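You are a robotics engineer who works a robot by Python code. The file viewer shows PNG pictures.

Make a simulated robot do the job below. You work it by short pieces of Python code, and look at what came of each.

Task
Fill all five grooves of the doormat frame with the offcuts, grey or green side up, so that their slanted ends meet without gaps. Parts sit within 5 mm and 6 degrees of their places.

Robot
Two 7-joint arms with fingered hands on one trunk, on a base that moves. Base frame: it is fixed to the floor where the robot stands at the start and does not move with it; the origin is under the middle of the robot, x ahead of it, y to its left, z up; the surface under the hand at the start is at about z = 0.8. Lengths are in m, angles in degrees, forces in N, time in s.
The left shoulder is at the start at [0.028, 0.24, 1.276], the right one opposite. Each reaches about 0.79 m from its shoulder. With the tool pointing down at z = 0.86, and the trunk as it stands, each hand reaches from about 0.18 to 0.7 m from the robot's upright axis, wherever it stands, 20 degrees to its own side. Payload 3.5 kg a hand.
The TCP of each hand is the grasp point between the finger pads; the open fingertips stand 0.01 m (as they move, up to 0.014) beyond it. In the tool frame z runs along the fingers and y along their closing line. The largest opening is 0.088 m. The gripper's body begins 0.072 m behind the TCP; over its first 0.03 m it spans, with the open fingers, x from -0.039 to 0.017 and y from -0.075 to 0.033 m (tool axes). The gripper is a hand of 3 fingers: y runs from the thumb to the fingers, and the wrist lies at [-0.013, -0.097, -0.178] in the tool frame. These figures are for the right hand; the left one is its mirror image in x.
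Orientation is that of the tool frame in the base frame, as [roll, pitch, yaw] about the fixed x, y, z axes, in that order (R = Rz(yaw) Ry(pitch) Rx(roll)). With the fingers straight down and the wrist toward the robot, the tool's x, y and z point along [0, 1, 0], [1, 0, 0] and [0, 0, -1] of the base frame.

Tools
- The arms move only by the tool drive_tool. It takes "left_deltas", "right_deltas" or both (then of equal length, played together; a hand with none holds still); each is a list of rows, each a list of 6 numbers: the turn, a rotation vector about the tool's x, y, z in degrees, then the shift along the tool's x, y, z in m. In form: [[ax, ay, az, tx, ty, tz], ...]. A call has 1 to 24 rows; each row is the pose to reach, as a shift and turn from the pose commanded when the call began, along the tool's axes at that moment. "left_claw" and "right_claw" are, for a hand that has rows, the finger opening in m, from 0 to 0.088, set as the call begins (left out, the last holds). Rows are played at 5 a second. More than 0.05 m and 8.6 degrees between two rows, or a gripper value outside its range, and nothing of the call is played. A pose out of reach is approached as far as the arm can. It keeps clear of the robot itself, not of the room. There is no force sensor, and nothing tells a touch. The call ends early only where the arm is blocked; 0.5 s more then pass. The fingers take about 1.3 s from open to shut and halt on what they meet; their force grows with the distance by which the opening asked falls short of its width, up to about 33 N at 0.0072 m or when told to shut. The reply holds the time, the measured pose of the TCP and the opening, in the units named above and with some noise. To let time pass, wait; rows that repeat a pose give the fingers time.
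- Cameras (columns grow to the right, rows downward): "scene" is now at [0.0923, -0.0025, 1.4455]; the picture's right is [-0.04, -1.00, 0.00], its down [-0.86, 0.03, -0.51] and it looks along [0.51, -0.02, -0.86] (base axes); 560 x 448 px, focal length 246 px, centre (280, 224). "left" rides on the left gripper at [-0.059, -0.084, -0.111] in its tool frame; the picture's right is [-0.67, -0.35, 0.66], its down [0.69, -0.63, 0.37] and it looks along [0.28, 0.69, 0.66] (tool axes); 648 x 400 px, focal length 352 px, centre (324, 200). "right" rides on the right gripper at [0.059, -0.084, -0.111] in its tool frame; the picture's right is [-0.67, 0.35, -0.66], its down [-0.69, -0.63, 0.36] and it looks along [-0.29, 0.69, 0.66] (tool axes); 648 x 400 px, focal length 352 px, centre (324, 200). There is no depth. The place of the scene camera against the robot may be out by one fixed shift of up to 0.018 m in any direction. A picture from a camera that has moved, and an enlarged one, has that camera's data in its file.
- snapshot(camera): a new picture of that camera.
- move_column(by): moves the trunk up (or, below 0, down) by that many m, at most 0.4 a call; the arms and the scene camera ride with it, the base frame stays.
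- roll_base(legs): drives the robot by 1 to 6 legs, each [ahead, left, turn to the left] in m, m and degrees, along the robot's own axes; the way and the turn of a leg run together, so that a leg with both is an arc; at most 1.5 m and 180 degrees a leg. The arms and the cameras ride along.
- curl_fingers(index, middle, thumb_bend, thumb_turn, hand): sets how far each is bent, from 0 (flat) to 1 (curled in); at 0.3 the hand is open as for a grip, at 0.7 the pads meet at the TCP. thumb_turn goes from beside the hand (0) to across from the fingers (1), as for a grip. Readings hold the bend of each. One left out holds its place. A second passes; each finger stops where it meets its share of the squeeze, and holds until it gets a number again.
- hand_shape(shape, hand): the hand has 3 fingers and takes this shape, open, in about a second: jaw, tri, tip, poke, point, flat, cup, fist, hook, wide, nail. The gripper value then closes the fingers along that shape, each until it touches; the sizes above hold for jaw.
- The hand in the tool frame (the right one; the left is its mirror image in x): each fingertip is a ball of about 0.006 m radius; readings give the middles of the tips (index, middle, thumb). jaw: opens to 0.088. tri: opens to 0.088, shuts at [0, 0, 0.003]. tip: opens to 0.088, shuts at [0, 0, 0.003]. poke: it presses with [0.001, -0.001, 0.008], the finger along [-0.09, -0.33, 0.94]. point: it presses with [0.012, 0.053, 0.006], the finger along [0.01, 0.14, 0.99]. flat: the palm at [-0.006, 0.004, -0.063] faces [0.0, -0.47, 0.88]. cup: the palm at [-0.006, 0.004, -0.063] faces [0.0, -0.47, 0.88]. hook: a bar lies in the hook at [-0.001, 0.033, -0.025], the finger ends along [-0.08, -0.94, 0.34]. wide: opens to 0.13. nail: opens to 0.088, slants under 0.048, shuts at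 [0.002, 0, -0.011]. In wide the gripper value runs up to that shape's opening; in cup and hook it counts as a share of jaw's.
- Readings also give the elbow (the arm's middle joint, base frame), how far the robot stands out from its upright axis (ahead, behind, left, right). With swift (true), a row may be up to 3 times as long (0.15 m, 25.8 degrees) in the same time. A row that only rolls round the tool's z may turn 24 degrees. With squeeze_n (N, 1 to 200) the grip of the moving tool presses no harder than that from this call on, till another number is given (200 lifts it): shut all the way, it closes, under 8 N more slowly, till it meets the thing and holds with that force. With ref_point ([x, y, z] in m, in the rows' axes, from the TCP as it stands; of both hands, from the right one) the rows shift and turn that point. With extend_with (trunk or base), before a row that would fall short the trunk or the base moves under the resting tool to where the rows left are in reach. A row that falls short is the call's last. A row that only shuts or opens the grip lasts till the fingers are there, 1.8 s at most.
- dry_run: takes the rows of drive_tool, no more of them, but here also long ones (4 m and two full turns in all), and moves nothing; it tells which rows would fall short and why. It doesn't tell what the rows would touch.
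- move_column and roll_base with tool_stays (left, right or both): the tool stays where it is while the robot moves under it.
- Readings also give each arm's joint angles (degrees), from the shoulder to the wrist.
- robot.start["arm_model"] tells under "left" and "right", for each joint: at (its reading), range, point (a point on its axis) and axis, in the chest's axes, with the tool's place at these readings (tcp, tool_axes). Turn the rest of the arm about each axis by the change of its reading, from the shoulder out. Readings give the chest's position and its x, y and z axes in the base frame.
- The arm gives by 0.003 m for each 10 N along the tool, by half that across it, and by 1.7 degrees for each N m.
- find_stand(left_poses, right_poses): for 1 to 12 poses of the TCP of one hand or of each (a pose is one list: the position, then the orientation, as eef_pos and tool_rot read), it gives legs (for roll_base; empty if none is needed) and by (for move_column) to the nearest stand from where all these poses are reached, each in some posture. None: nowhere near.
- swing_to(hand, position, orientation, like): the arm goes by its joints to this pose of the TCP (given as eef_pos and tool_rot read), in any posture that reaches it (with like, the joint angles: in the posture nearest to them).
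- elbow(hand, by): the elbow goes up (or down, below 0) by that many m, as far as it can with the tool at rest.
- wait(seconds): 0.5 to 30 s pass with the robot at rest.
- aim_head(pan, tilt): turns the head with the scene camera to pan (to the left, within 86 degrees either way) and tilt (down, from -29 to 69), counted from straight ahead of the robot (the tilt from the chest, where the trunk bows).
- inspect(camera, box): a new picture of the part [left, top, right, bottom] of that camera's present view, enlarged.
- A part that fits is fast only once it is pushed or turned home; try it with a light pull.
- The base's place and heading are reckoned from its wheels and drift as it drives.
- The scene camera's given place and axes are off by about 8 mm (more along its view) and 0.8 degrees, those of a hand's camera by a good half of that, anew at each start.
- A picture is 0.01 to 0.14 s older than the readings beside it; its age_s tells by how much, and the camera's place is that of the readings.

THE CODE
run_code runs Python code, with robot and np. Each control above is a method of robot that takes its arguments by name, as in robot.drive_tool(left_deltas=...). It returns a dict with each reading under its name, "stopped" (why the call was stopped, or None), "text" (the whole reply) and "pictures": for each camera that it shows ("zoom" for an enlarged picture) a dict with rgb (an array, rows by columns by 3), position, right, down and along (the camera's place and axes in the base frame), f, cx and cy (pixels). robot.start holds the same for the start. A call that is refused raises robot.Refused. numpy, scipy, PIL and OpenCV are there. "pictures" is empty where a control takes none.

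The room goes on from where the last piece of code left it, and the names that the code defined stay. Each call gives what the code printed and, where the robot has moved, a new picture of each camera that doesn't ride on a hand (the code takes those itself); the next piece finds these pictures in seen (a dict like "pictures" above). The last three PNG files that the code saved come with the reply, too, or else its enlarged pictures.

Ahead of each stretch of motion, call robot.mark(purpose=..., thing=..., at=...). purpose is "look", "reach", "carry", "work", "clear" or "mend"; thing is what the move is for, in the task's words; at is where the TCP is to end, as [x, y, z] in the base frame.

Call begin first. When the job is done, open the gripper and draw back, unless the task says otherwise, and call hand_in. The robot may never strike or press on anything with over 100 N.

Request:
begin()

```text
The code runs in /workdir/runs/start0.
time_s: 0.0
left_eef_pos: [0.3951, 0.252, 1.1035]
left_tool_rot: [180.0, 0.1, 89.9]
left_opening: 0.0876
left_shape: jaw
left_bend: [0.3, 0.3, 0.3, 0.97]
left_fingertips: [[-0.0051, 0.0488, 0.002], [0.0086, 0.0503, 0.0035], [0.0001, -0.0501, 0.0014]]
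left_joint angles: [25.7, 41.0, -4.6, 137.2, 96.2, -145.7, 97.7]
left_elbow: [0.1683, 0.4252, 1.078]
right_eef_pos: [0.4274, -0.1882, 1.0779]
right_tool_rot: [-179.9, 0.0, 90.0]
right_opening: 0.0877
right_shape: jaw
right_bend: [0.3, 0.3, 0.3, 0.97]
right_fingertips: [[0.0057, 0.0484, 0.0015], [-0.0092, 0.0502, 0.0034], [-0.0003, -0.0502, 0.0012]]
right_joint angles: [27.3, 0.3, 0.3, 129.4, 66.8, -159.7, 75.7]
right_elbow: [0.1763, -0.2278, 1.0127]
trunk travel left (down, up): [-0.35, 0.105]
robot x, y, heading: [0.0027, 0.0037, 0.2]
stands out: [0.491, 0.23, 0.498, 0.3]
chest position: [-0.0187, 0.0018, 1.2745]
chest axes: [[0.9995, 0.0, -0.0325], [0.0, 1.0, -0.0007], [0.0325, 0.0007, 0.9995]]
head pan, tilt: [-2.3, 57.2]
at 0 s; pictures: scene
```

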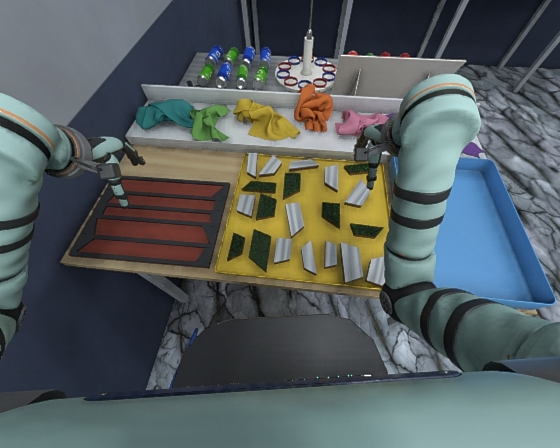

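```python
from PIL import Image
import json
print({k:v for k,v in robot.start.items() if k not in ('pictures','text')})
r=robot.inspect(camera='scene',box=[55,140,235,284]); 
def show(p,name,sc=1):
    im=Image.fromarray(p['rgb'].astype('uint8'))
    if sc!=1: im=im.resize((int(im.width*sc),int(im.height*sc)),Image.LANCZOS)
    im.save(name)
z1=r['pictures']['zoom']; print({k:v for k,v in z1.items() if k!='rgb'}, z1['rgb'].shape)
show(z1,'z1.png')
r=robot.inspect(camera='scene',box=[210,140,400,292]); z2=r['pictures']['zoom']; show(z2,'z2.png')
L=robot.snapshot(camera='left')['pictures']['left'];R=robot.snapshot(camera='right')['pictures']['right']
Image.fromarray(np.vstack([L['rgb'],R['rgb']]).astype('uint8')).save('h.png')
print({k:v for k,v in L.items() if k!='rgb'})
print({k:v for k,v in robot.start['pictures']['scene'].items() if k!='rgb'})
```

```text
{'stopped': None, 'time_s': 0.0, 'left_eef_pos': [0.3951, 0.252, 1.1035], 'left_tool_rot': [180.0, 0.1, 89.9], 'left_opening': 0.0876, 'left_shape': 'jaw', 'left_bend': [0.3, 0.3, 0.3, 0.97], 'left_fingertips': [[-0.0051, 0.0488, 0.002], [0.0086, 0.0503, 0.0035], [0.0001, -0.0501, 0.0014]], 'left_joint angles': [25.7, 41.0, -4.6, 137.2, 96.2, -145.7, 97.7], 'left_elbow': [0.1683, 0.4252, 1.078], 'right_eef_pos': [0.4274, -0.1882, 1.0779], 'right_tool_rot': [-179.9, 0.0, 90.0], 'right_opening': 0.0877, 'right_shape': 'jaw', 'right_bend': [0.3, 0.3, 0.3, 0.97], 'right_fingertips': [[0.0057, 0.0484, 0.0015], [-0.0092, 0.0502, 0.0034], [-0.0003, -0.0502, 0.0012]], 'right_joint angles': [27.3, 0.3, 0.3, 129.4, 66.8, -159.7, 75.7], 'right_elbow': [0.1763, -0.2278, 1.0127], 'trunk travel left (down, up)': [-0.35, 0.105], 'robot x, y, heading': [0.0027, 0.0037, 0.2], 'stands out': [0.491, 0.23, 0.498, 0.3], 'chest position':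 [-0.0187, 0.0018, 1.2745], 'chest axes': [[0.9995, 0.0, -0.0325], [0.0, 1.0, -0.0007], [0.0325, 0.0007, 0.9995]], 'head pan, tilt': [-2.3, 57.2], 'arm_model': {'left': {'at': [25.73, 41.04, -4.57, 137.19, 96.19, -145.66, 97.74], 'range': [[-66.0, 170.0], [-23.0, 147.0], [-147.0, 147.0], [2.0, 144.0], [-164.0, 164.0], [-164.0, 164.0], [-172.0, 172.0]], 'point': [[0.0377, 0.1722, 0.0013], [0.0464, 0.239, 0.0032], [0.0824, 0.2959, -0.057], [0.1926, 0.4233, -0.1869], [0.2497, 0.3776, -0.1248], [0.3133, 0.2627, 0.0185], [0.3478, 0.2628, -0.0243]], 'axis': [[0.0005, -0.9551, -0.2961], [0.9001, -0.1286, 0.4162], [-0.3982, -0.6303, 0.6665], [0.1043, -0.753, -0.6497], [-0.3272, 0.5909, -0.7374], [-0.9819, 0.1166, -0.1491], [-0.6277, -0.0005, 0.7785]], 'slides': [False, False, False, False, False, False, False], 'tcp': [0.4159, 0.2502, -0.156], 'tool_axes': [[0.0, 1.0, 0.0006], [0.9995, 0.0, 0.0328], [0.0328, 0.0006, -0.9995]]}, 'right': {'at': [27.28, 0.31, 0.29, 129.4, 66.81, -159.7, 75.73], 'range': [[-66.0, 170.0], [-23.0, 147.0], [-147.0, 147.0], [2.0, 144.0], [-164.0, 164.0], [-164.0, 164.0], [-172.0, 172.0]], 'point': [[0.0378, -0.1738, 0.001], [0.0469, -0.2406, 0.0031], [0.0866, -0.2382, -0.078], [0.2051, -0.2288, -0.2544], [0.2685, -0.2182, -0.1832], [0.3476, -0.2019, -0.0064], [0.3821, -0.2019, -0.0493]], 'axis': [[-0.0005, -0.9555, 0.2949], [-0.888, -0.1352, -0.4396], [0.4402, 0.0267, -0.8975], [0.1285, -0.9911, 0.0336], [0.4073, 0.0836, 0.9095], [0.9673, -0.214, 0.1365], [0.627, 0.0001, -0.779]], 'slides': [False, False, False, False, False, False, False], 'tcp': [0.4502, -0.1892, -0.1811], 'tool_axes': [[0.0005, 1.0, 0.0006], [0.9995, -0.0006, 0.032], [0.032, 0.0005, -0.9995]]}}}
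{'position': array([ 0.0923, -0.0025,  1.4455]), 'right': array([-0.0405, -0.9992,  0.002 ]), 'down': array([-0.8571,  0.0337, -0.5141]), 'along': array([ 0.5136, -0.0225, -0.8577]), 'f': 765.8, 'cx': 700.0, 'cy': 261.3, 'age_s': 0.048} (448, 560, 3)
{'position': array([0.3104, 0.1937, 1.2154]), 'right': array([-0.3499, -0.6703, -0.6545]), 'down': array([-0.6305,  0.6851, -0.3647]), 'along': array([ 0.6928,  0.285 , -0.6623]), 'f': 351.5, 'cx': 324.0, 'cy': 200.0, 'age_s': 0.04}
{'position': array([ 0.0923, -0.0025,  1.4455]), 'right': array([-0.0405, -0.9992,  0.002 ]), 'down': array([-0.8571,  0.0337, -0.5141]), 'along': array([ 0.5136, -0.0225, -0.8577]), 'f': 246.2, 'cx': 280.0, 'cy': 224.0, 'age_s': 0.048}
at 0 s; pictures: z1.png, z2.png, h.png
```

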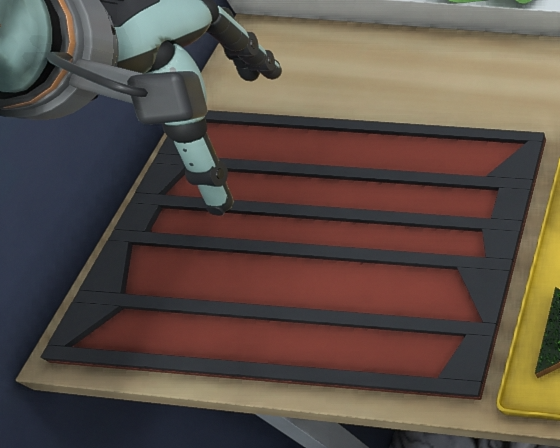

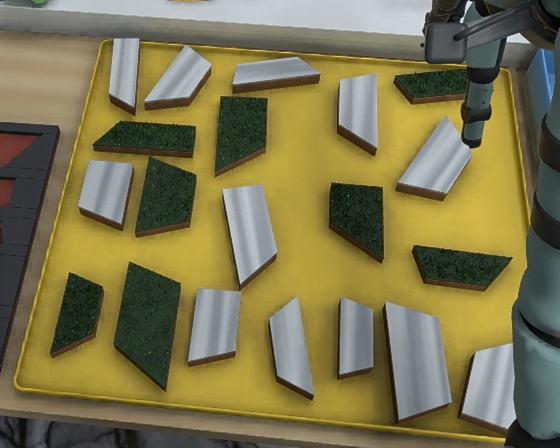

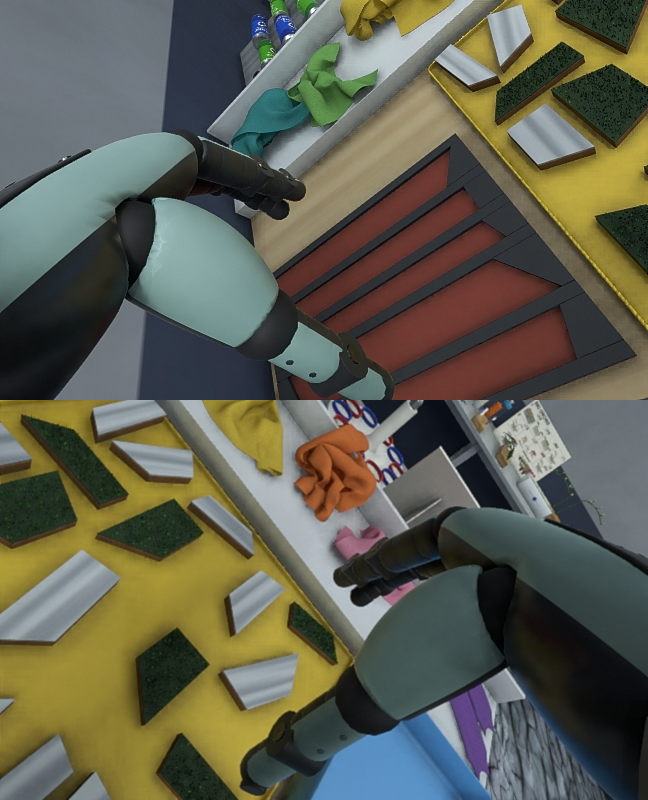

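```python
import cv2, pickle
def mosaic(cam,box,S=6,tw=None,th=None):
    x0,y0,x1,y1=box
    W,H=(560,448) if cam=='scene' else (648,400)
    base=robot.snapshot(camera=cam)['pictures'][cam]
    tw=int(W/S) ; th=int(round(tw*H/W))
    out=np.zeros(((y1-y0)*S,(x1-x0)*S,3),np.float32); wt=np.zeros(out.shape[:2],np.float32)
    f=base['f']*S; cx=(base['cx']-x0)*S; cy=(base['cy']-y0)*S
    for yy in range(y0,y1,th-4):
        for xx in range(x0,x1,tw-4):
            xa=min(xx,W-tw); ya=min(yy,H-th)
            z=robot.inspect(camera=cam,box=[xa,ya,xa+tw,ya+th])['pictures']['zoom']
            k=f/z['f']
            # pixel-edge convention
            M=np.array([[k,0,cx-k*z['cx']+0.5*k-0.5],[0,k,cy-k*z['cy']+0.5*k-0.5]])
            im=cv2.warpAffine(z['rgb'].astype(np.float32),M,(out.shape[1],out.shape[0]),flags=cv2.INTER_LINEAR)
            m=np.zeros(z['rgb'].shape[:2],np.float32); m[2:-2,2:-2]=1
            m=cv2.warpAffine(m,M,(out.shape[1],out.shape[0]),flags=cv2.INTER_NEAREST)
            out+=im*m[...,None]; wt+=m
    out/=np.maximum(wt,1e-6)[...,None]
    p=dict(base); p.update(rgb=out.clip(0,255).astype('uint8'),f=f,cx=cx,cy=cy)
    return p
M0=mosaic('scene',[50,135,410,305])
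show(M0,'m0.png'); print(M0['rgb'].shape)
def proj(p,P):
    P=np.asarray(P,float); d=P-p['position']
    z=d@p['along']; return np.stack([p['cx']+p['f']*(d@p['right'])/z, p['cy']+p['f']*(d@p['down'])/z],-1)
def ray(p,uv):
    uv=np.asarray(uv,float)
    return p['along']+((uv[...,0:1]-p['cx'])/p['f'])*p['right']+((uv[...,1:2]-p['cy'])/p['f'])*p['down']
def back(p,uv,z):
    d=ray(p,uv); t=(z-p['position'][2])/d[...,2:3]
    return p['position']+t*d
def ortho(p,z,xr,yr,res=0.0005):
    xs=np.arange(xr[1],xr[0],-res)-res/2; ys=np.arange(yr[1],yr[0],-res)-res/2
    X,Y=np.meshgrid(xs,ys,indexing='ij')
    uv=proj(p,np.stack([X,Y,np.full_like(X,z)],-1))-0.5
    return cv2.remap(p['rgb'].astype('uint8'),uv[...,0].astype('f4'),uv[...,1].astype('f4'),cv2.INTER_LINEAR)
o=ortho(M0,0.81,(0.28,0.80),(-0.40,0.62),0.0006)
Image.fromarray(o).save('o.png')
```

```text
(1020, 2160, 3)
at 0 s; pictures: o.png
```

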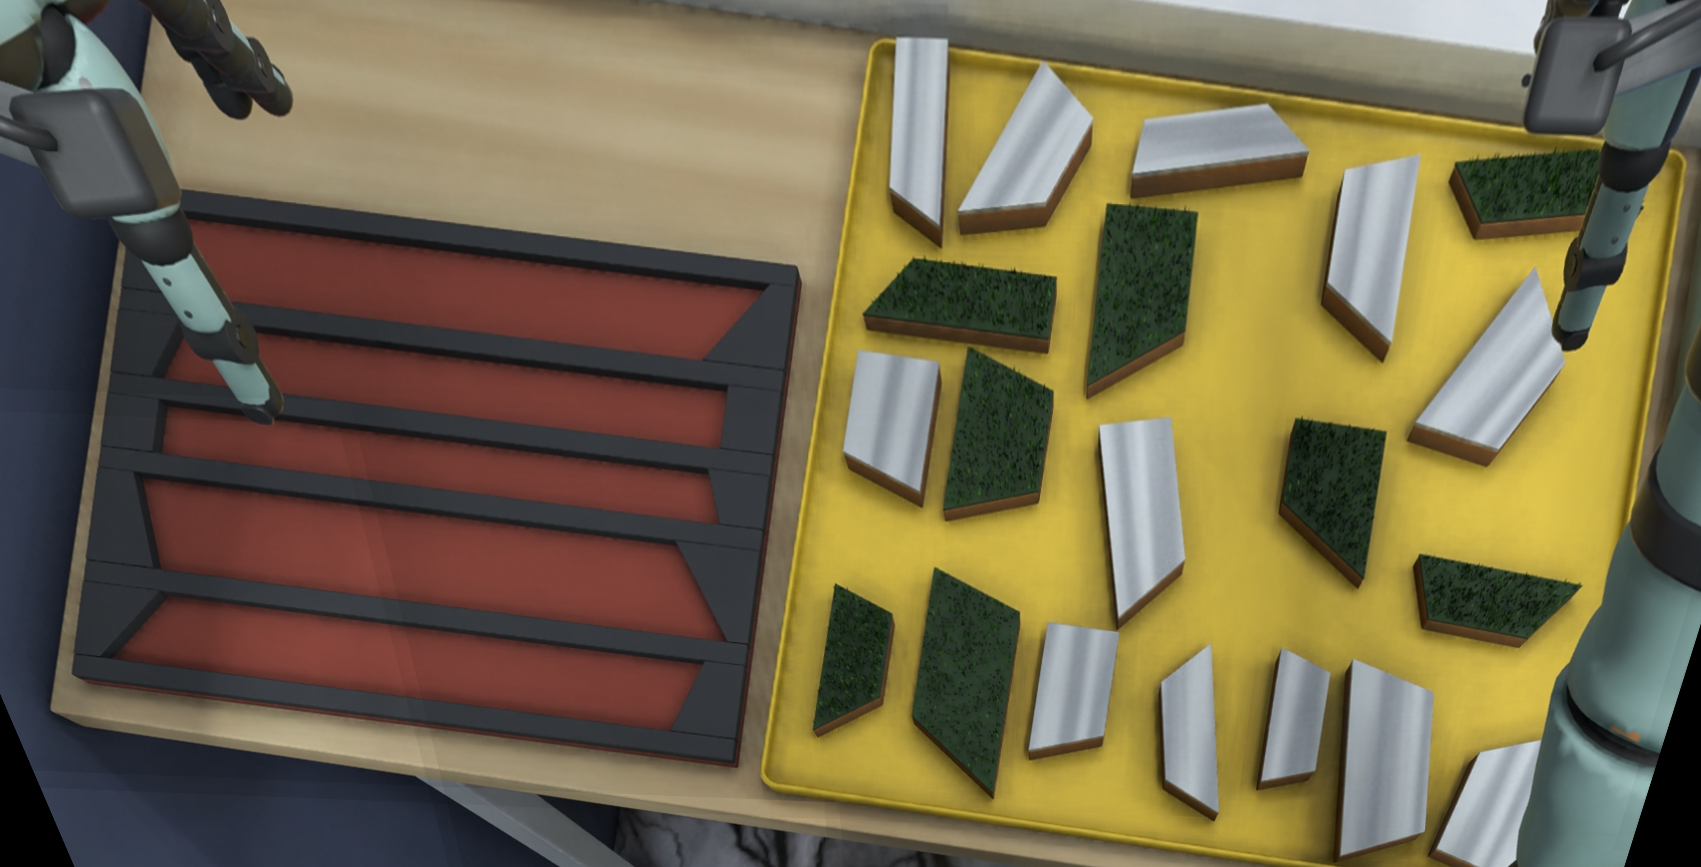

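```python
ML0=mosaic('left',[260,0,648,400],S=3)
MR0=mosaic('right',[0,0,380,400],S=3)
show(ML0,'ml.png'); show(MR0,'mr.png')
pickle.dump((M0,ML0,MR0),open('m0.pkl','wb'))
print({k:v for k,v in MR0.items() if k!='rgb'})
```

```text
{'position': array([ 0.3442, -0.129 ,  1.1874]), 'right': array([ 0.3509, -0.6692,  0.6551]), 'down': array([-0.6304, -0.6862, -0.3631]), 'along': array([ 0.6925, -0.2855, -0.6626]), 'f': 1054.5, 'cx': 972.0, 'cy': 600.0, 'age_s': 0.038}
at 0 s; pictures: ml.png, mr.png
```

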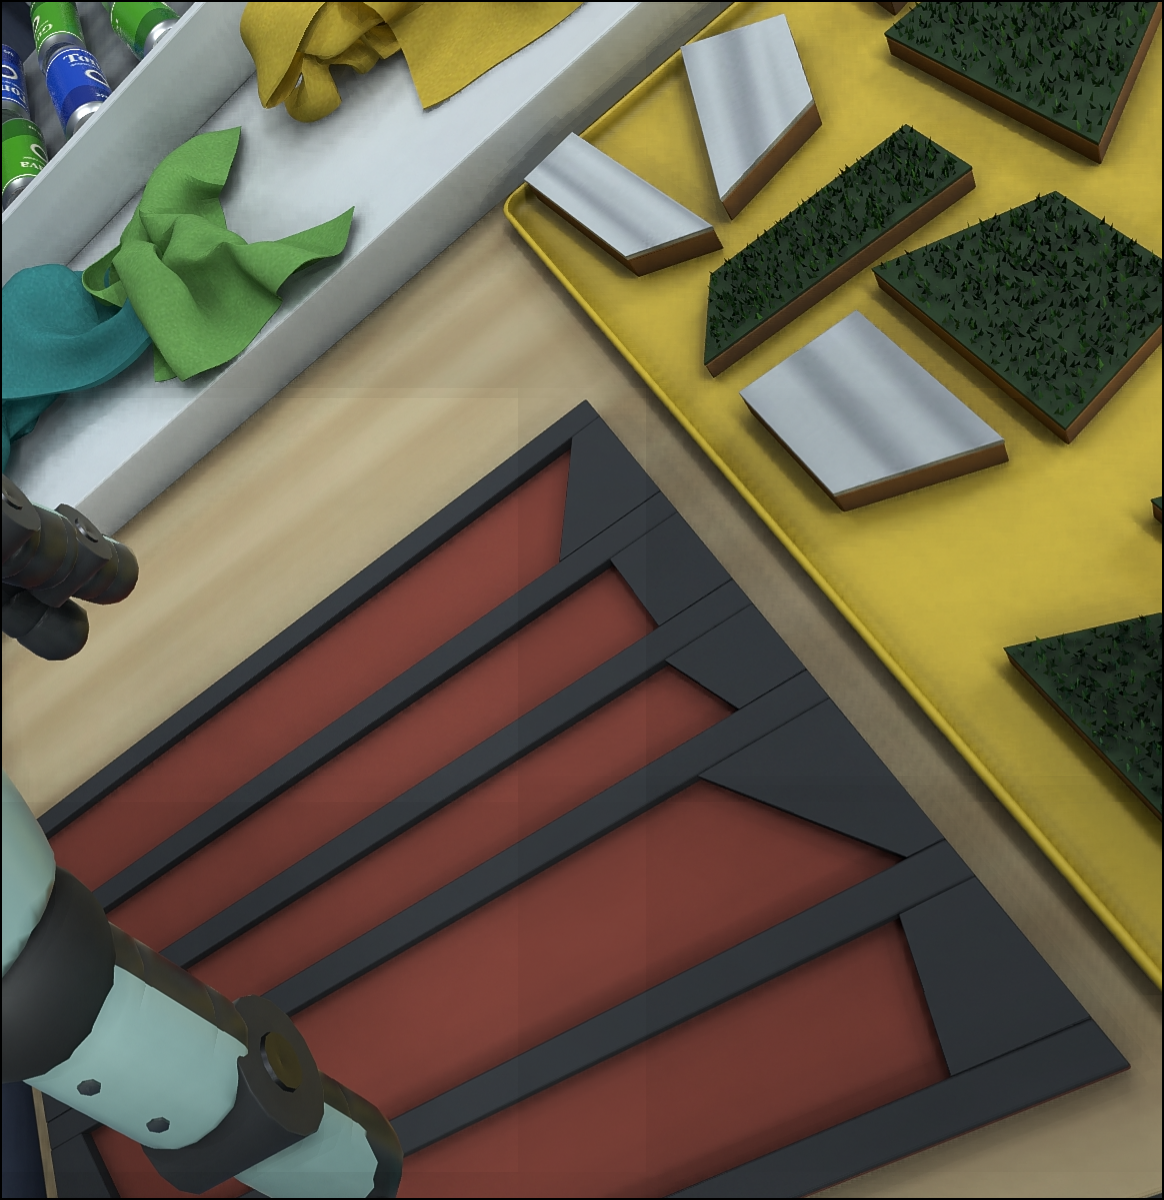

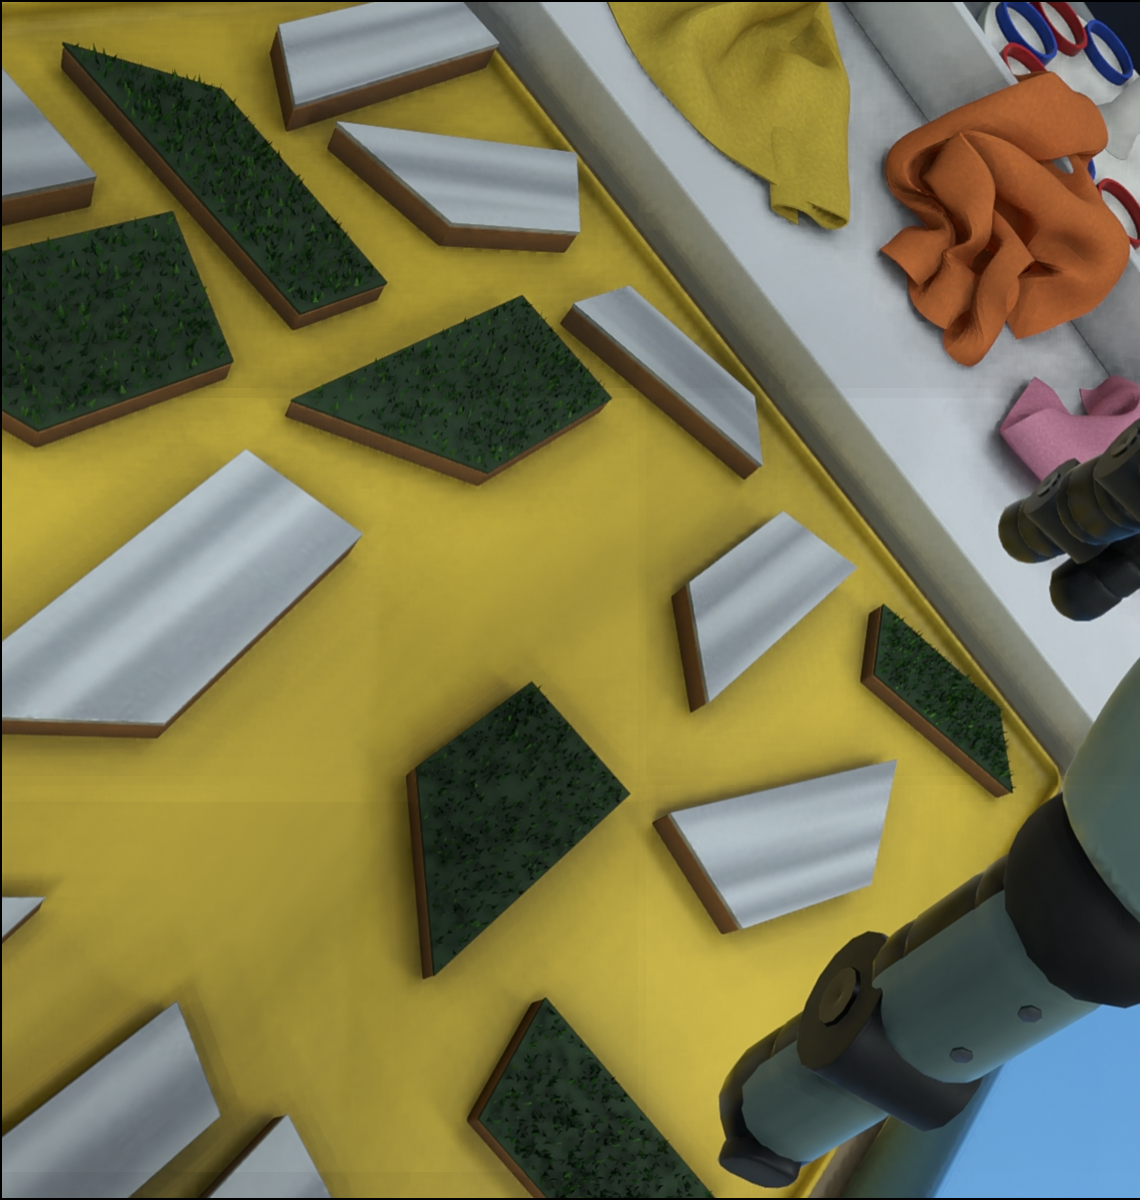

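```python
def o2w(px,py,xr=(0.28,0.80),yr=(-0.40,0.62),res=0.0006,z=0.81):
    return np.array([xr[1]-py*res,yr[1]-px*res,z])
def tri(obs):
    A=np.zeros((3,3));b=np.zeros(3)
    for p,uv in obs:
        d=ray(p,uv);d/=np.linalg.norm(d);Mx=np.eye(3)-np.outer(d,d);A+=Mx;b+=Mx@p['position']
    X=np.linalg.solve(A,b); return X,[np.round(proj(p,X)-uv,1) for p,uv in obs]
for s,l in [((858,351),(740,393)),((939,361),(856,311)),((923,490),(1004,441)),((844,453),(838,495)),((896,38),(524,179)),((948,39),(572,133)),((1046,62),(681,47)),((959,211),(723,199)),((797,267),(586,400)),((736,762),(1130,1066))]:
    print(tri([(M0,proj(M0,o2w(*s))),(ML0,np.array(l,float))]))
print()
for s,l in [((1100,426),(246,450)),((1171,418),(361,535)),((1185,560),(164,724)),((1046,62),(576,153)),((959,211),(338,122)),((1419,155),(856,567)),((1346,169),(785,513)),((1536,268),(896,760)),((1413,425),(671,815))]:
    print(tri([(M0,proj(M0,o2w(*s))),(MR0,np.array(l,float))]))
print(tri([(ML0,np.array((681,47.))),(MR0,np.array((576,153.)))]))
print(tri([(ML0,np.array((723,199.))),(MR0,np.array((338,122.)))]))
Image.fromarray(ortho(M0,0.81,(0.24,0.80),(-0.42,0.18),0.0004)).save('o1.png')
Image.fromarray(ortho(M0,0.81,(0.30,0.72),(0.12,0.62),0.00035)).save('o2.png')
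```

```text
(array([0.59144994, 0.10615422, 0.80542686]), [array([-0.5,  2.2]), array([-1.6, -2.5])])
(array([0.58247625, 0.05711505, 0.80804806]), [array([-0.7,  3.6]), array([-2.8, -4.1])])
(array([0.50608919, 0.06801154, 0.80378353]), [array([-2.4,  6.5]), array([-4.4, -9.1])])
(array([0.52925513, 0.11518512, 0.8047232 ]), [array([-1.4,  4.1]), array([-2.5, -5.4])])
(array([0.77584187, 0.08228291, 0.8117748 ]), [array([-0.2, -0.6]), array([0.6, 0.4])])
(array([0.77479395, 0.05107897, 0.81136692]), [array([0. , 0.4]), array([-0.3, -0.3])])
(array([ 0.7610717 , -0.00760369,  0.81087274]), [array([0.1, 1. ]), array([-0.8, -0.8])])
(array([0.67143591, 0.04461943, 0.81019287]), [array([-0.1,  2.4]), array([-2. , -2.2])])
(array([0.65399066, 0.1456192 , 0.79337592]), [array([-0.1,  0.2]), array([-0.1, -0.2])])
(array([0.34503737, 0.18697279, 0.79442223]), [array([-9.9,  8.3]), array([  0.9, -20.6])])

(array([ 0.52275964, -0.03876833,  0.83876787]), [array([1. , 1.9]), array([ 1. , -3.6])])
(array([ 0.52417061, -0.07920885,  0.84263578]), [array([1.7, 2.5]), array([ 1. , -4.8])])
(array([ 0.44430502, -0.08676846,  0.84295792]), [array([0.8, 0.7]), array([-0.1, -2.2])])
(array([ 0.73872625, -0.00723916,  0.83030565]), [array([-0.2,  3.3]), array([ 3.2, -2.7])])
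(array([0.65326023, 0.04295005, 0.8301495 ]), [array([0.3, 2.3]), array([ 2.2, -2.7])])
(array([ 0.66535824, -0.21795185,  0.84788756]), [array([1.8, 6.7]), array([ 4. , -7.5])])
(array([ 0.66991481, -0.18040602,  0.83508698]), [array([1.4, 6.3]), array([ 4.2, -6.8])])
(array([ 0.54041704, -0.24688474,  0.92480503]), [array([-1.5,  0. ]), array([1.5, 1.3])])
(array([ 0.50934478, -0.21124823,  0.85944675]), [array([2.1, 0.7]), array([-1.4, -3. ])])
(array([ 0.75026186, -0.00329414,  0.8185306 ]), [array([1.5, 1.3]), array([ 1.3, -1.5])])
(array([0.66195875, 0.04810282, 0.81844453]), [array([0.6, 0.4]), array([ 0.4, -0.6])])
at 0 s; pictures: o1.png, o2.png
```

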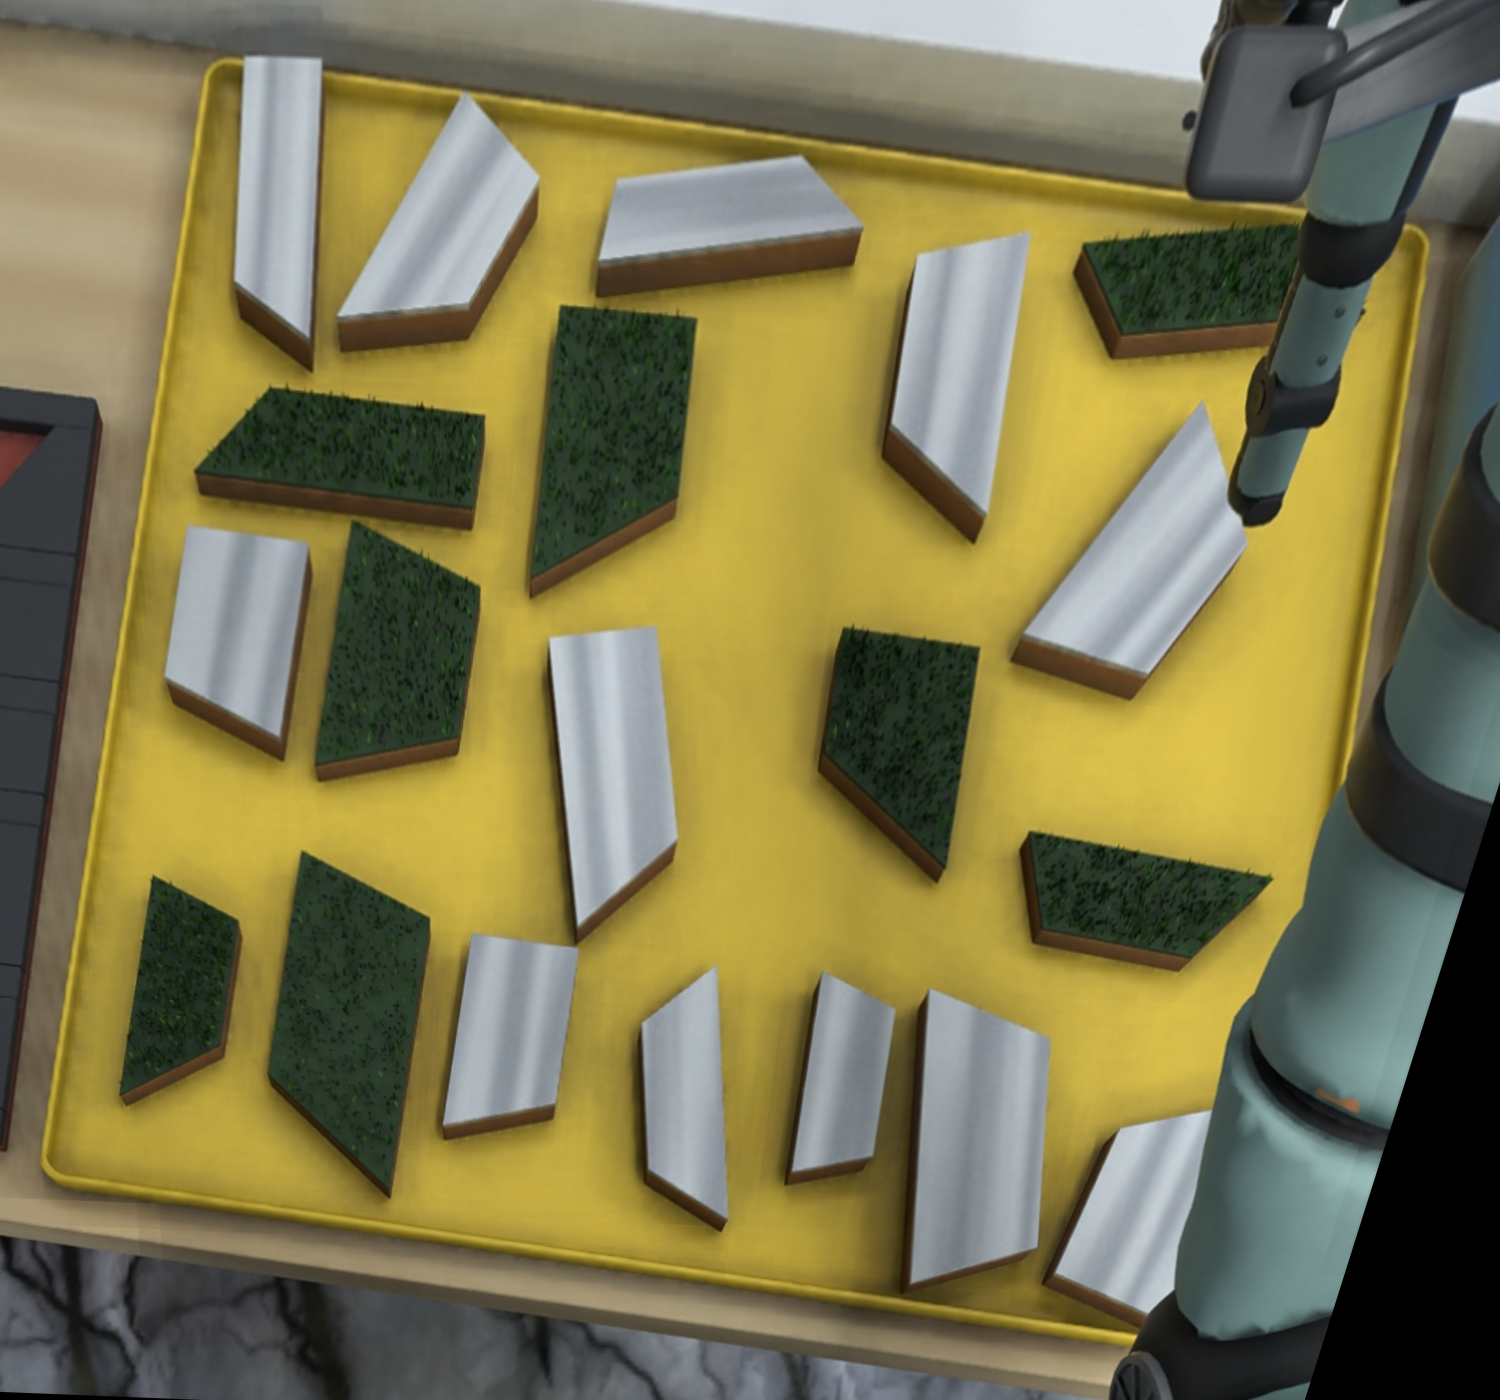

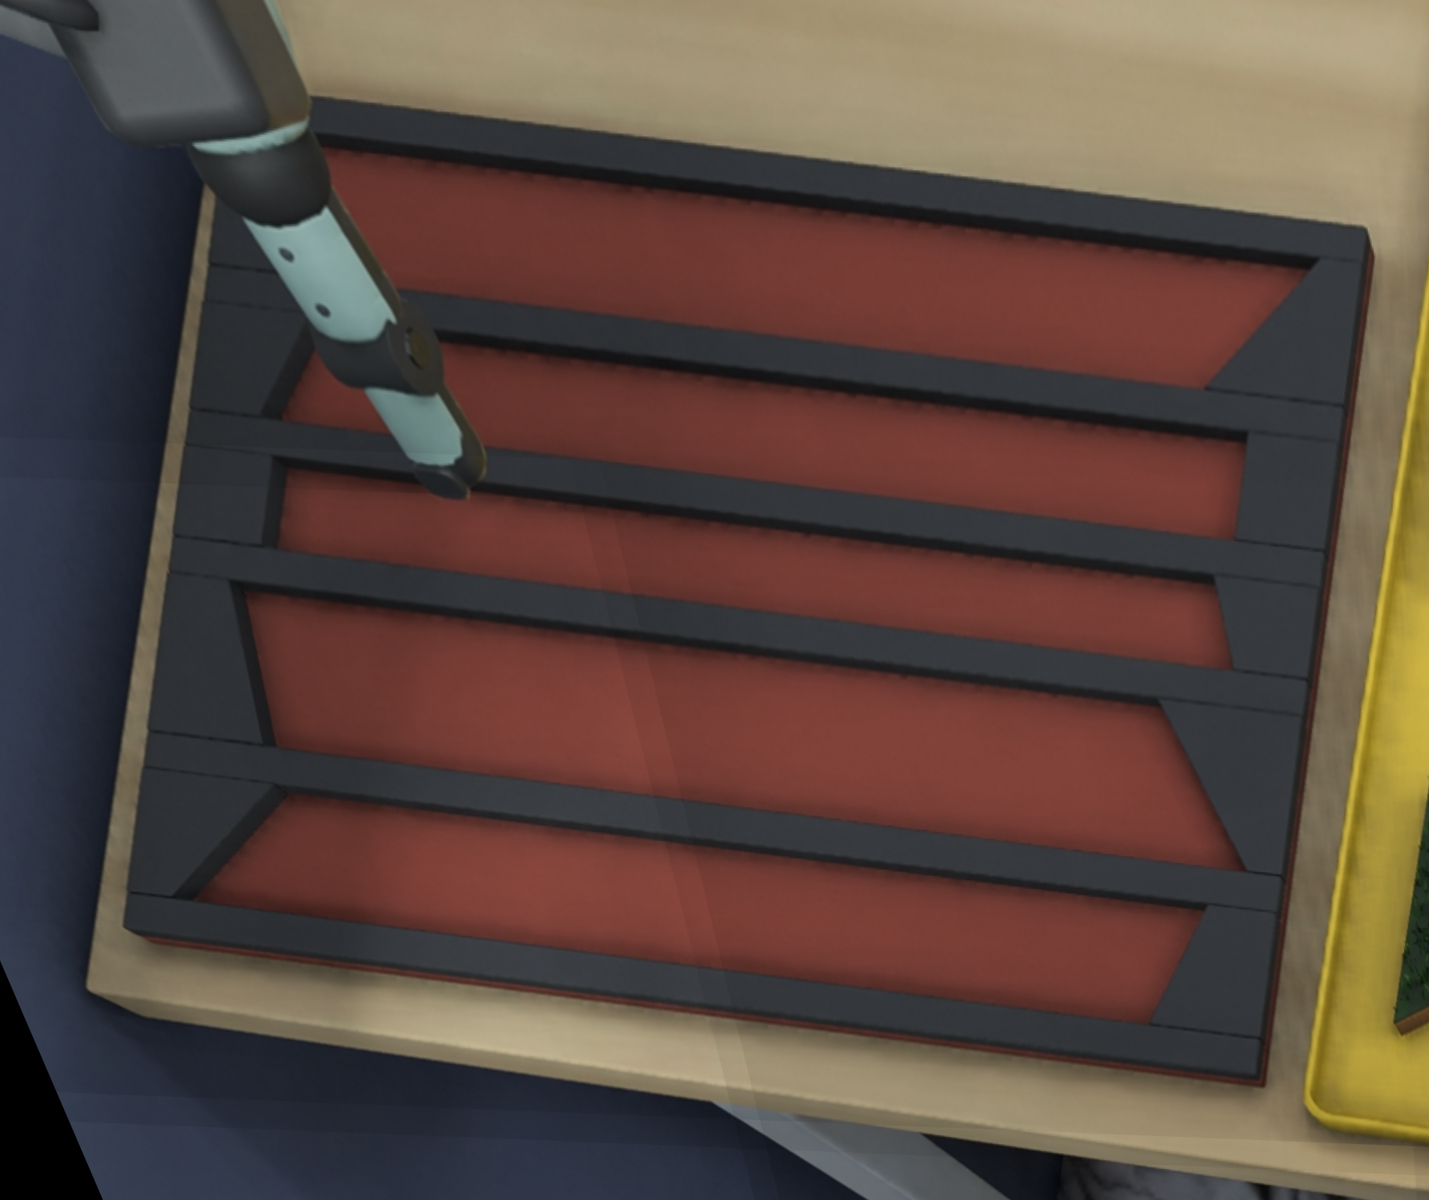

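```python
P1={1:[(245,56),(322,58),(311,339),(236,281)],
2:[(464,93),(540,177),(469,303),(338,317)],
3:[(618,179),(803,156),(863,227),(598,261)],
4:[(917,254),(1030,232),(986,515),(891,425)],
5:[(1083,243),(1300,225),(1363,315),(1120,334)],
6:[(270,388),(485,416),(474,508),(195,471)],
7:[(560,306),(697,319),(678,497),(531,582)],
8:[(1203,401),(1247,545),(1146,677),(1021,636)],
9:[(188,526),(309,542),(280,738),(165,677)],
10:[(352,520),(480,588),(459,738),(316,765)],
11:[(550,638),(657,626),(678,840),(579,928)],
12:[(843,628),(980,647),(944,868),(824,755)],
13:[(1029,831),(1273,877),(1189,957),(1041,928)],
14:[(153,876),(238,920),(221,1046),(120,1096)],
15:[(302,851),(430,917),(389,1188),(269,1073)],
16:[(471,934),(578,947),(554,1104),(444,1126)],
17:[(642,1024),(717,967),(728,1219),(648,1168)],
18:[(824,972),(896,1010),(874,1156),(791,1173)],
19:[(930,989),(1050,1039),(1038,1247),(910,1285)]}
green={5,6,7,10,12,13,14,15}
w1=lambda p:o2w(p[0],p[1],(0.24,0.80),(-0.42,0.18),0.0004)
w2=lambda p:o2w(p[0],p[1],(0.30,0.72),(0.12,0.62),0.00035)
def analyse(C):
    C=np.array(C)[:,:2]
    E=[C[(i+1)%4]-C[i] for i in range(4)]; U=[e/np.linalg.norm(e) for e in E]
    cr=lambda a,b:a[0]*b[1]-a[1]*b[0]
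    i=0 if abs(cr(U[0],U[2]))<abs(cr(U[1],U[3])) else 1
    a=E[i]-E[i+2]; a/=np.linalg.norm(a)
    if a[0]<-1e-9 and abs(a[0])>abs(a[1]) or (abs(a[1])>=abs(a[0]) and a[1]<0): a=-a
    n=np.array([-a[1],a[0]])
    c=C.mean(0); s=(C-c)@a; t=(C-c)@n
    up=np.argsort(t)[2:]; lo=np.argsort(t)[:2]
    w=t[up].mean()-t[lo].mean()
    sm=np.degrees(np.arctan2(s[up].min()-s[lo].min(),w)); sp=np.degrees(np.arctan2(s[up].max()-s[lo].max(),w))
    L=(s[up].max()+s[lo].max()-s[up].min()-s[lo].min())/2
    return dict(c=c,ang=np.degrees(np.arctan2(a[1],a[0])),w=w,L=L,sm=sm,sp=sp,par=np.degrees(np.arcsin(cr(U[i],U[i+2]))))
def pr(k,d): print(k,'c',np.round(d['c'],4),'ang %.1f w %.1f L %.1f sl %.1f %.1f par %.1f'%(d['ang'],d['w']*1e3,d['L']*1e3,d['sm'],d['sp'],d['par']))
AN={k:analyse([w1(p) for p in v]) for k,v in P1.items()}
for k in sorted(AN,key=lambda k:AN[k]['w']): pr((k,'G' if k in green else 'g'),AN[k])
G2={1:[(300,130),(1320,258),(1206,387),(280,274)],2:[(313,315),(1247,431),(1236,539),(261,415)],3:[(273,455),(1214,575),(1233,668),(262,547)],4:[(229,580),(1157,698),(1245,871),(260,744)],5:[(275,784),(1206,905),(1151,1023),(171,897)]}
for k,v in G2.items(): pr(k,analyse([w2(p) for p in v]))
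```

```text
(1, 'g') c [0.7266 0.0686] ang -2.3 w 30.9 L 101.3 sl 35.5 -0.8 par 0.0
(17, 'g') c [ 0.3622 -0.0935] ang 2.5 w 31.0 L 79.3 sl 35.0 -34.7 par 0.1
(18, 'g') c [ 0.3689 -0.1585] ang -9.0 w 31.3 L 70.3 sl -20.9 18.6 par 0.8
(3, 'g') c [ 0.7177 -0.1082] ang 97.2 w 31.4 L 90.7 sl -32.8 21.0 par -0.2
(14, 'G') c [0.4062 0.1068] ang -8.2 w 36.6 L 69.9 sl -34.9 18.9 par 0.8
(6, 'G') c [0.6217 0.0376] ang 82.5 w 36.9 L 99.7 sl -0.7 34.5 par 0.1
(13, 'G') c [ 0.4407 -0.2732] ang 79.2 w 37.5 L 79.8 sl 35.8 -17.8 par 0.4
(5, 'G') c [ 0.6883 -0.3066] ang 94.6 w 37.7 L 92.3 sl -30.5 -17.4 par 0.3
(16, 'g') c [ 0.3889 -0.0247] ang -8.3 w 42.7 L 70.5 sl -19.4 -1.4 par -0.7
(2, 'g') c [ 0.711  -0.0011] ang -29.4 w 42.9 L 80.3 sl -35.5 18.5 par -0.0
(11, 'g') c [ 0.4968 -0.0664] ang 5.7 w 43.0 L 101.3 sl -35.9 -0.7 par -0.1
(4, 'g') c [ 0.6574 -0.2024] ang -8.8 w 43.2 L 91.9 sl 34.6 -19.8 par -0.2
(9, 'g') c [0.5517 0.0858] ang -8.5 w 49.0 L 70.2 sl 19.5 -1.0 par 0.2
(8, 'g') c [ 0.5741 -0.2817] ang -37.6 w 49.4 L 92.7 sl -19.6 35.2 par 0.3
(19, 'g') c [ 0.344  -0.2128] ang -3.6 w 49.7 L 101.0 sl -20.3 18.8 par 0.6
(15, 'G') c [0.3971 0.041 ] ang -8.5 w 54.4 L 99.7 sl 35.2 18.8 par -0.1
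(10, 'G') c [0.5389 0.0193] ang -8.2 w 54.8 L 79.8 sl -19.0 19.7 par 0.4
(12, 'G') c [ 0.5102 -0.1791] ang -9.0 w 54.9 L 70.5 sl 34.1 -1.1 par -0.7
(7, 'G') c [ 0.6296 -0.0666] ang -6.0 w 55.0 L 91.3 sl -36.0 -0.6 par -0.1
1 c [0.6282 0.3482] ang 82.9 w 50.3 L 343.2 sl 34.1 0.9 par -0.2
2 c [0.5712 0.3525] ang 82.8 w 37.5 L 336.7 sl -1.4 20.1 par 0.2
3 c [0.5236 0.3591] ang 82.8 w 31.9 L 337.2 sl -18.5 -0.4 par -0.2
4 c [0.4669 0.367 ] ang 82.7 w 55.9 L 337.5 sl -34.4 -17.9 par 0.1
5 c [0.4042 0.3747] ang 82.6 w 43.7 L 337.2 sl 17.5 35.4 par -0.1
at 0 s; pictures: none, as the robot has not moved
```

```python
MF=mosaic('scene',[0,0,560,448],S=3); show(MF,'mf.png')
S0=robot.start['pictures']['scene']
for uv in [(148,388),(165,330),(185,285),(280,318),(180,370),(385,365),(215,325),(345,320)]:
    print(uv,np.round(back(S0,uv,0.0),3),np.round(back(S0,uv,0.3),3))
print(robot.start['text'])
```

```text
(148, 388) [ 0.049  0.642 -0.   ] [0.058 0.508 0.3  ]
(165, 330) [0.311 0.611 0.   ] [0.266 0.484 0.3  ]
(185, 285) [0.557 0.542 0.   ] [0.46  0.429 0.3  ]
(280, 318) [ 0.348 -0.016  0.   ] [ 0.295 -0.013  0.3  ]
(180, 370) [0.119 0.499 0.   ] [0.114 0.395 0.3  ]
(385, 365) [ 0.099 -0.542  0.   ] [ 0.098 -0.43   0.3  ]
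(215, 325) [0.326 0.342 0.   ] [0.277 0.271 0.3  ]
(345, 320) [ 0.323 -0.376  0.   ] [ 0.275 -0.298  0.3  ]
time_s: 0.0
left_eef_pos: [0.3951, 0.252, 1.1035]
left_tool_rot: [180.0, 0.1, 89.9]
left_opening: 0.0876
left_shape: jaw
left_bend: [0.3, 0.3, 0.3, 0.97]
left_fingertips: [[-0.0051, 0.0488, 0.002], [0.0086, 0.0503, 0.0035], [0.0001, -0.0501, 0.0014]]
left_joint angles: [25.7, 41.0, -4.6, 137.2, 96.2, -145.7, 97.7]
left_elbow: [0.1683, 0.4252, 1.078]
right_eef_pos: [0.4274, -0.1882, 1.0779]
right_tool_rot: [-179.9, 0.0, 90.0]
right_opening: 0.0877
right_shape: jaw
right_bend: [0.3, 0.3, 0.3, 0.97]
right_fingertips: [[0.0057, 0.0484, 0.0015], [-0.0092, 0.0502, 0.0034], [-0.0003, -0.0502, 0.0012]]
right_joint angles: [27.3, 0.3, 0.3, 129.4, 66.8, -159.7, 75.7]
right_elbow: [0.1763, -0.2278, 1.0127]
trunk travel left (down, up): [-0.35, 0.105]
robot x, y, heading: [0.0027, 0.0037, 0.2]
stands out: [0.491, 0.23, 0.498, 0.3]
chest position: [-0.0187, 0.0018, 1.2745]
chest axes: [[0.9995, 0.0, -0.0325], [0.0, 1.0, -0.0007], [0.0325, 0.0007, 0.9995]]
head pan, tilt: [-2.3, 57.2]
at 0 s; pictures: mf.png
```

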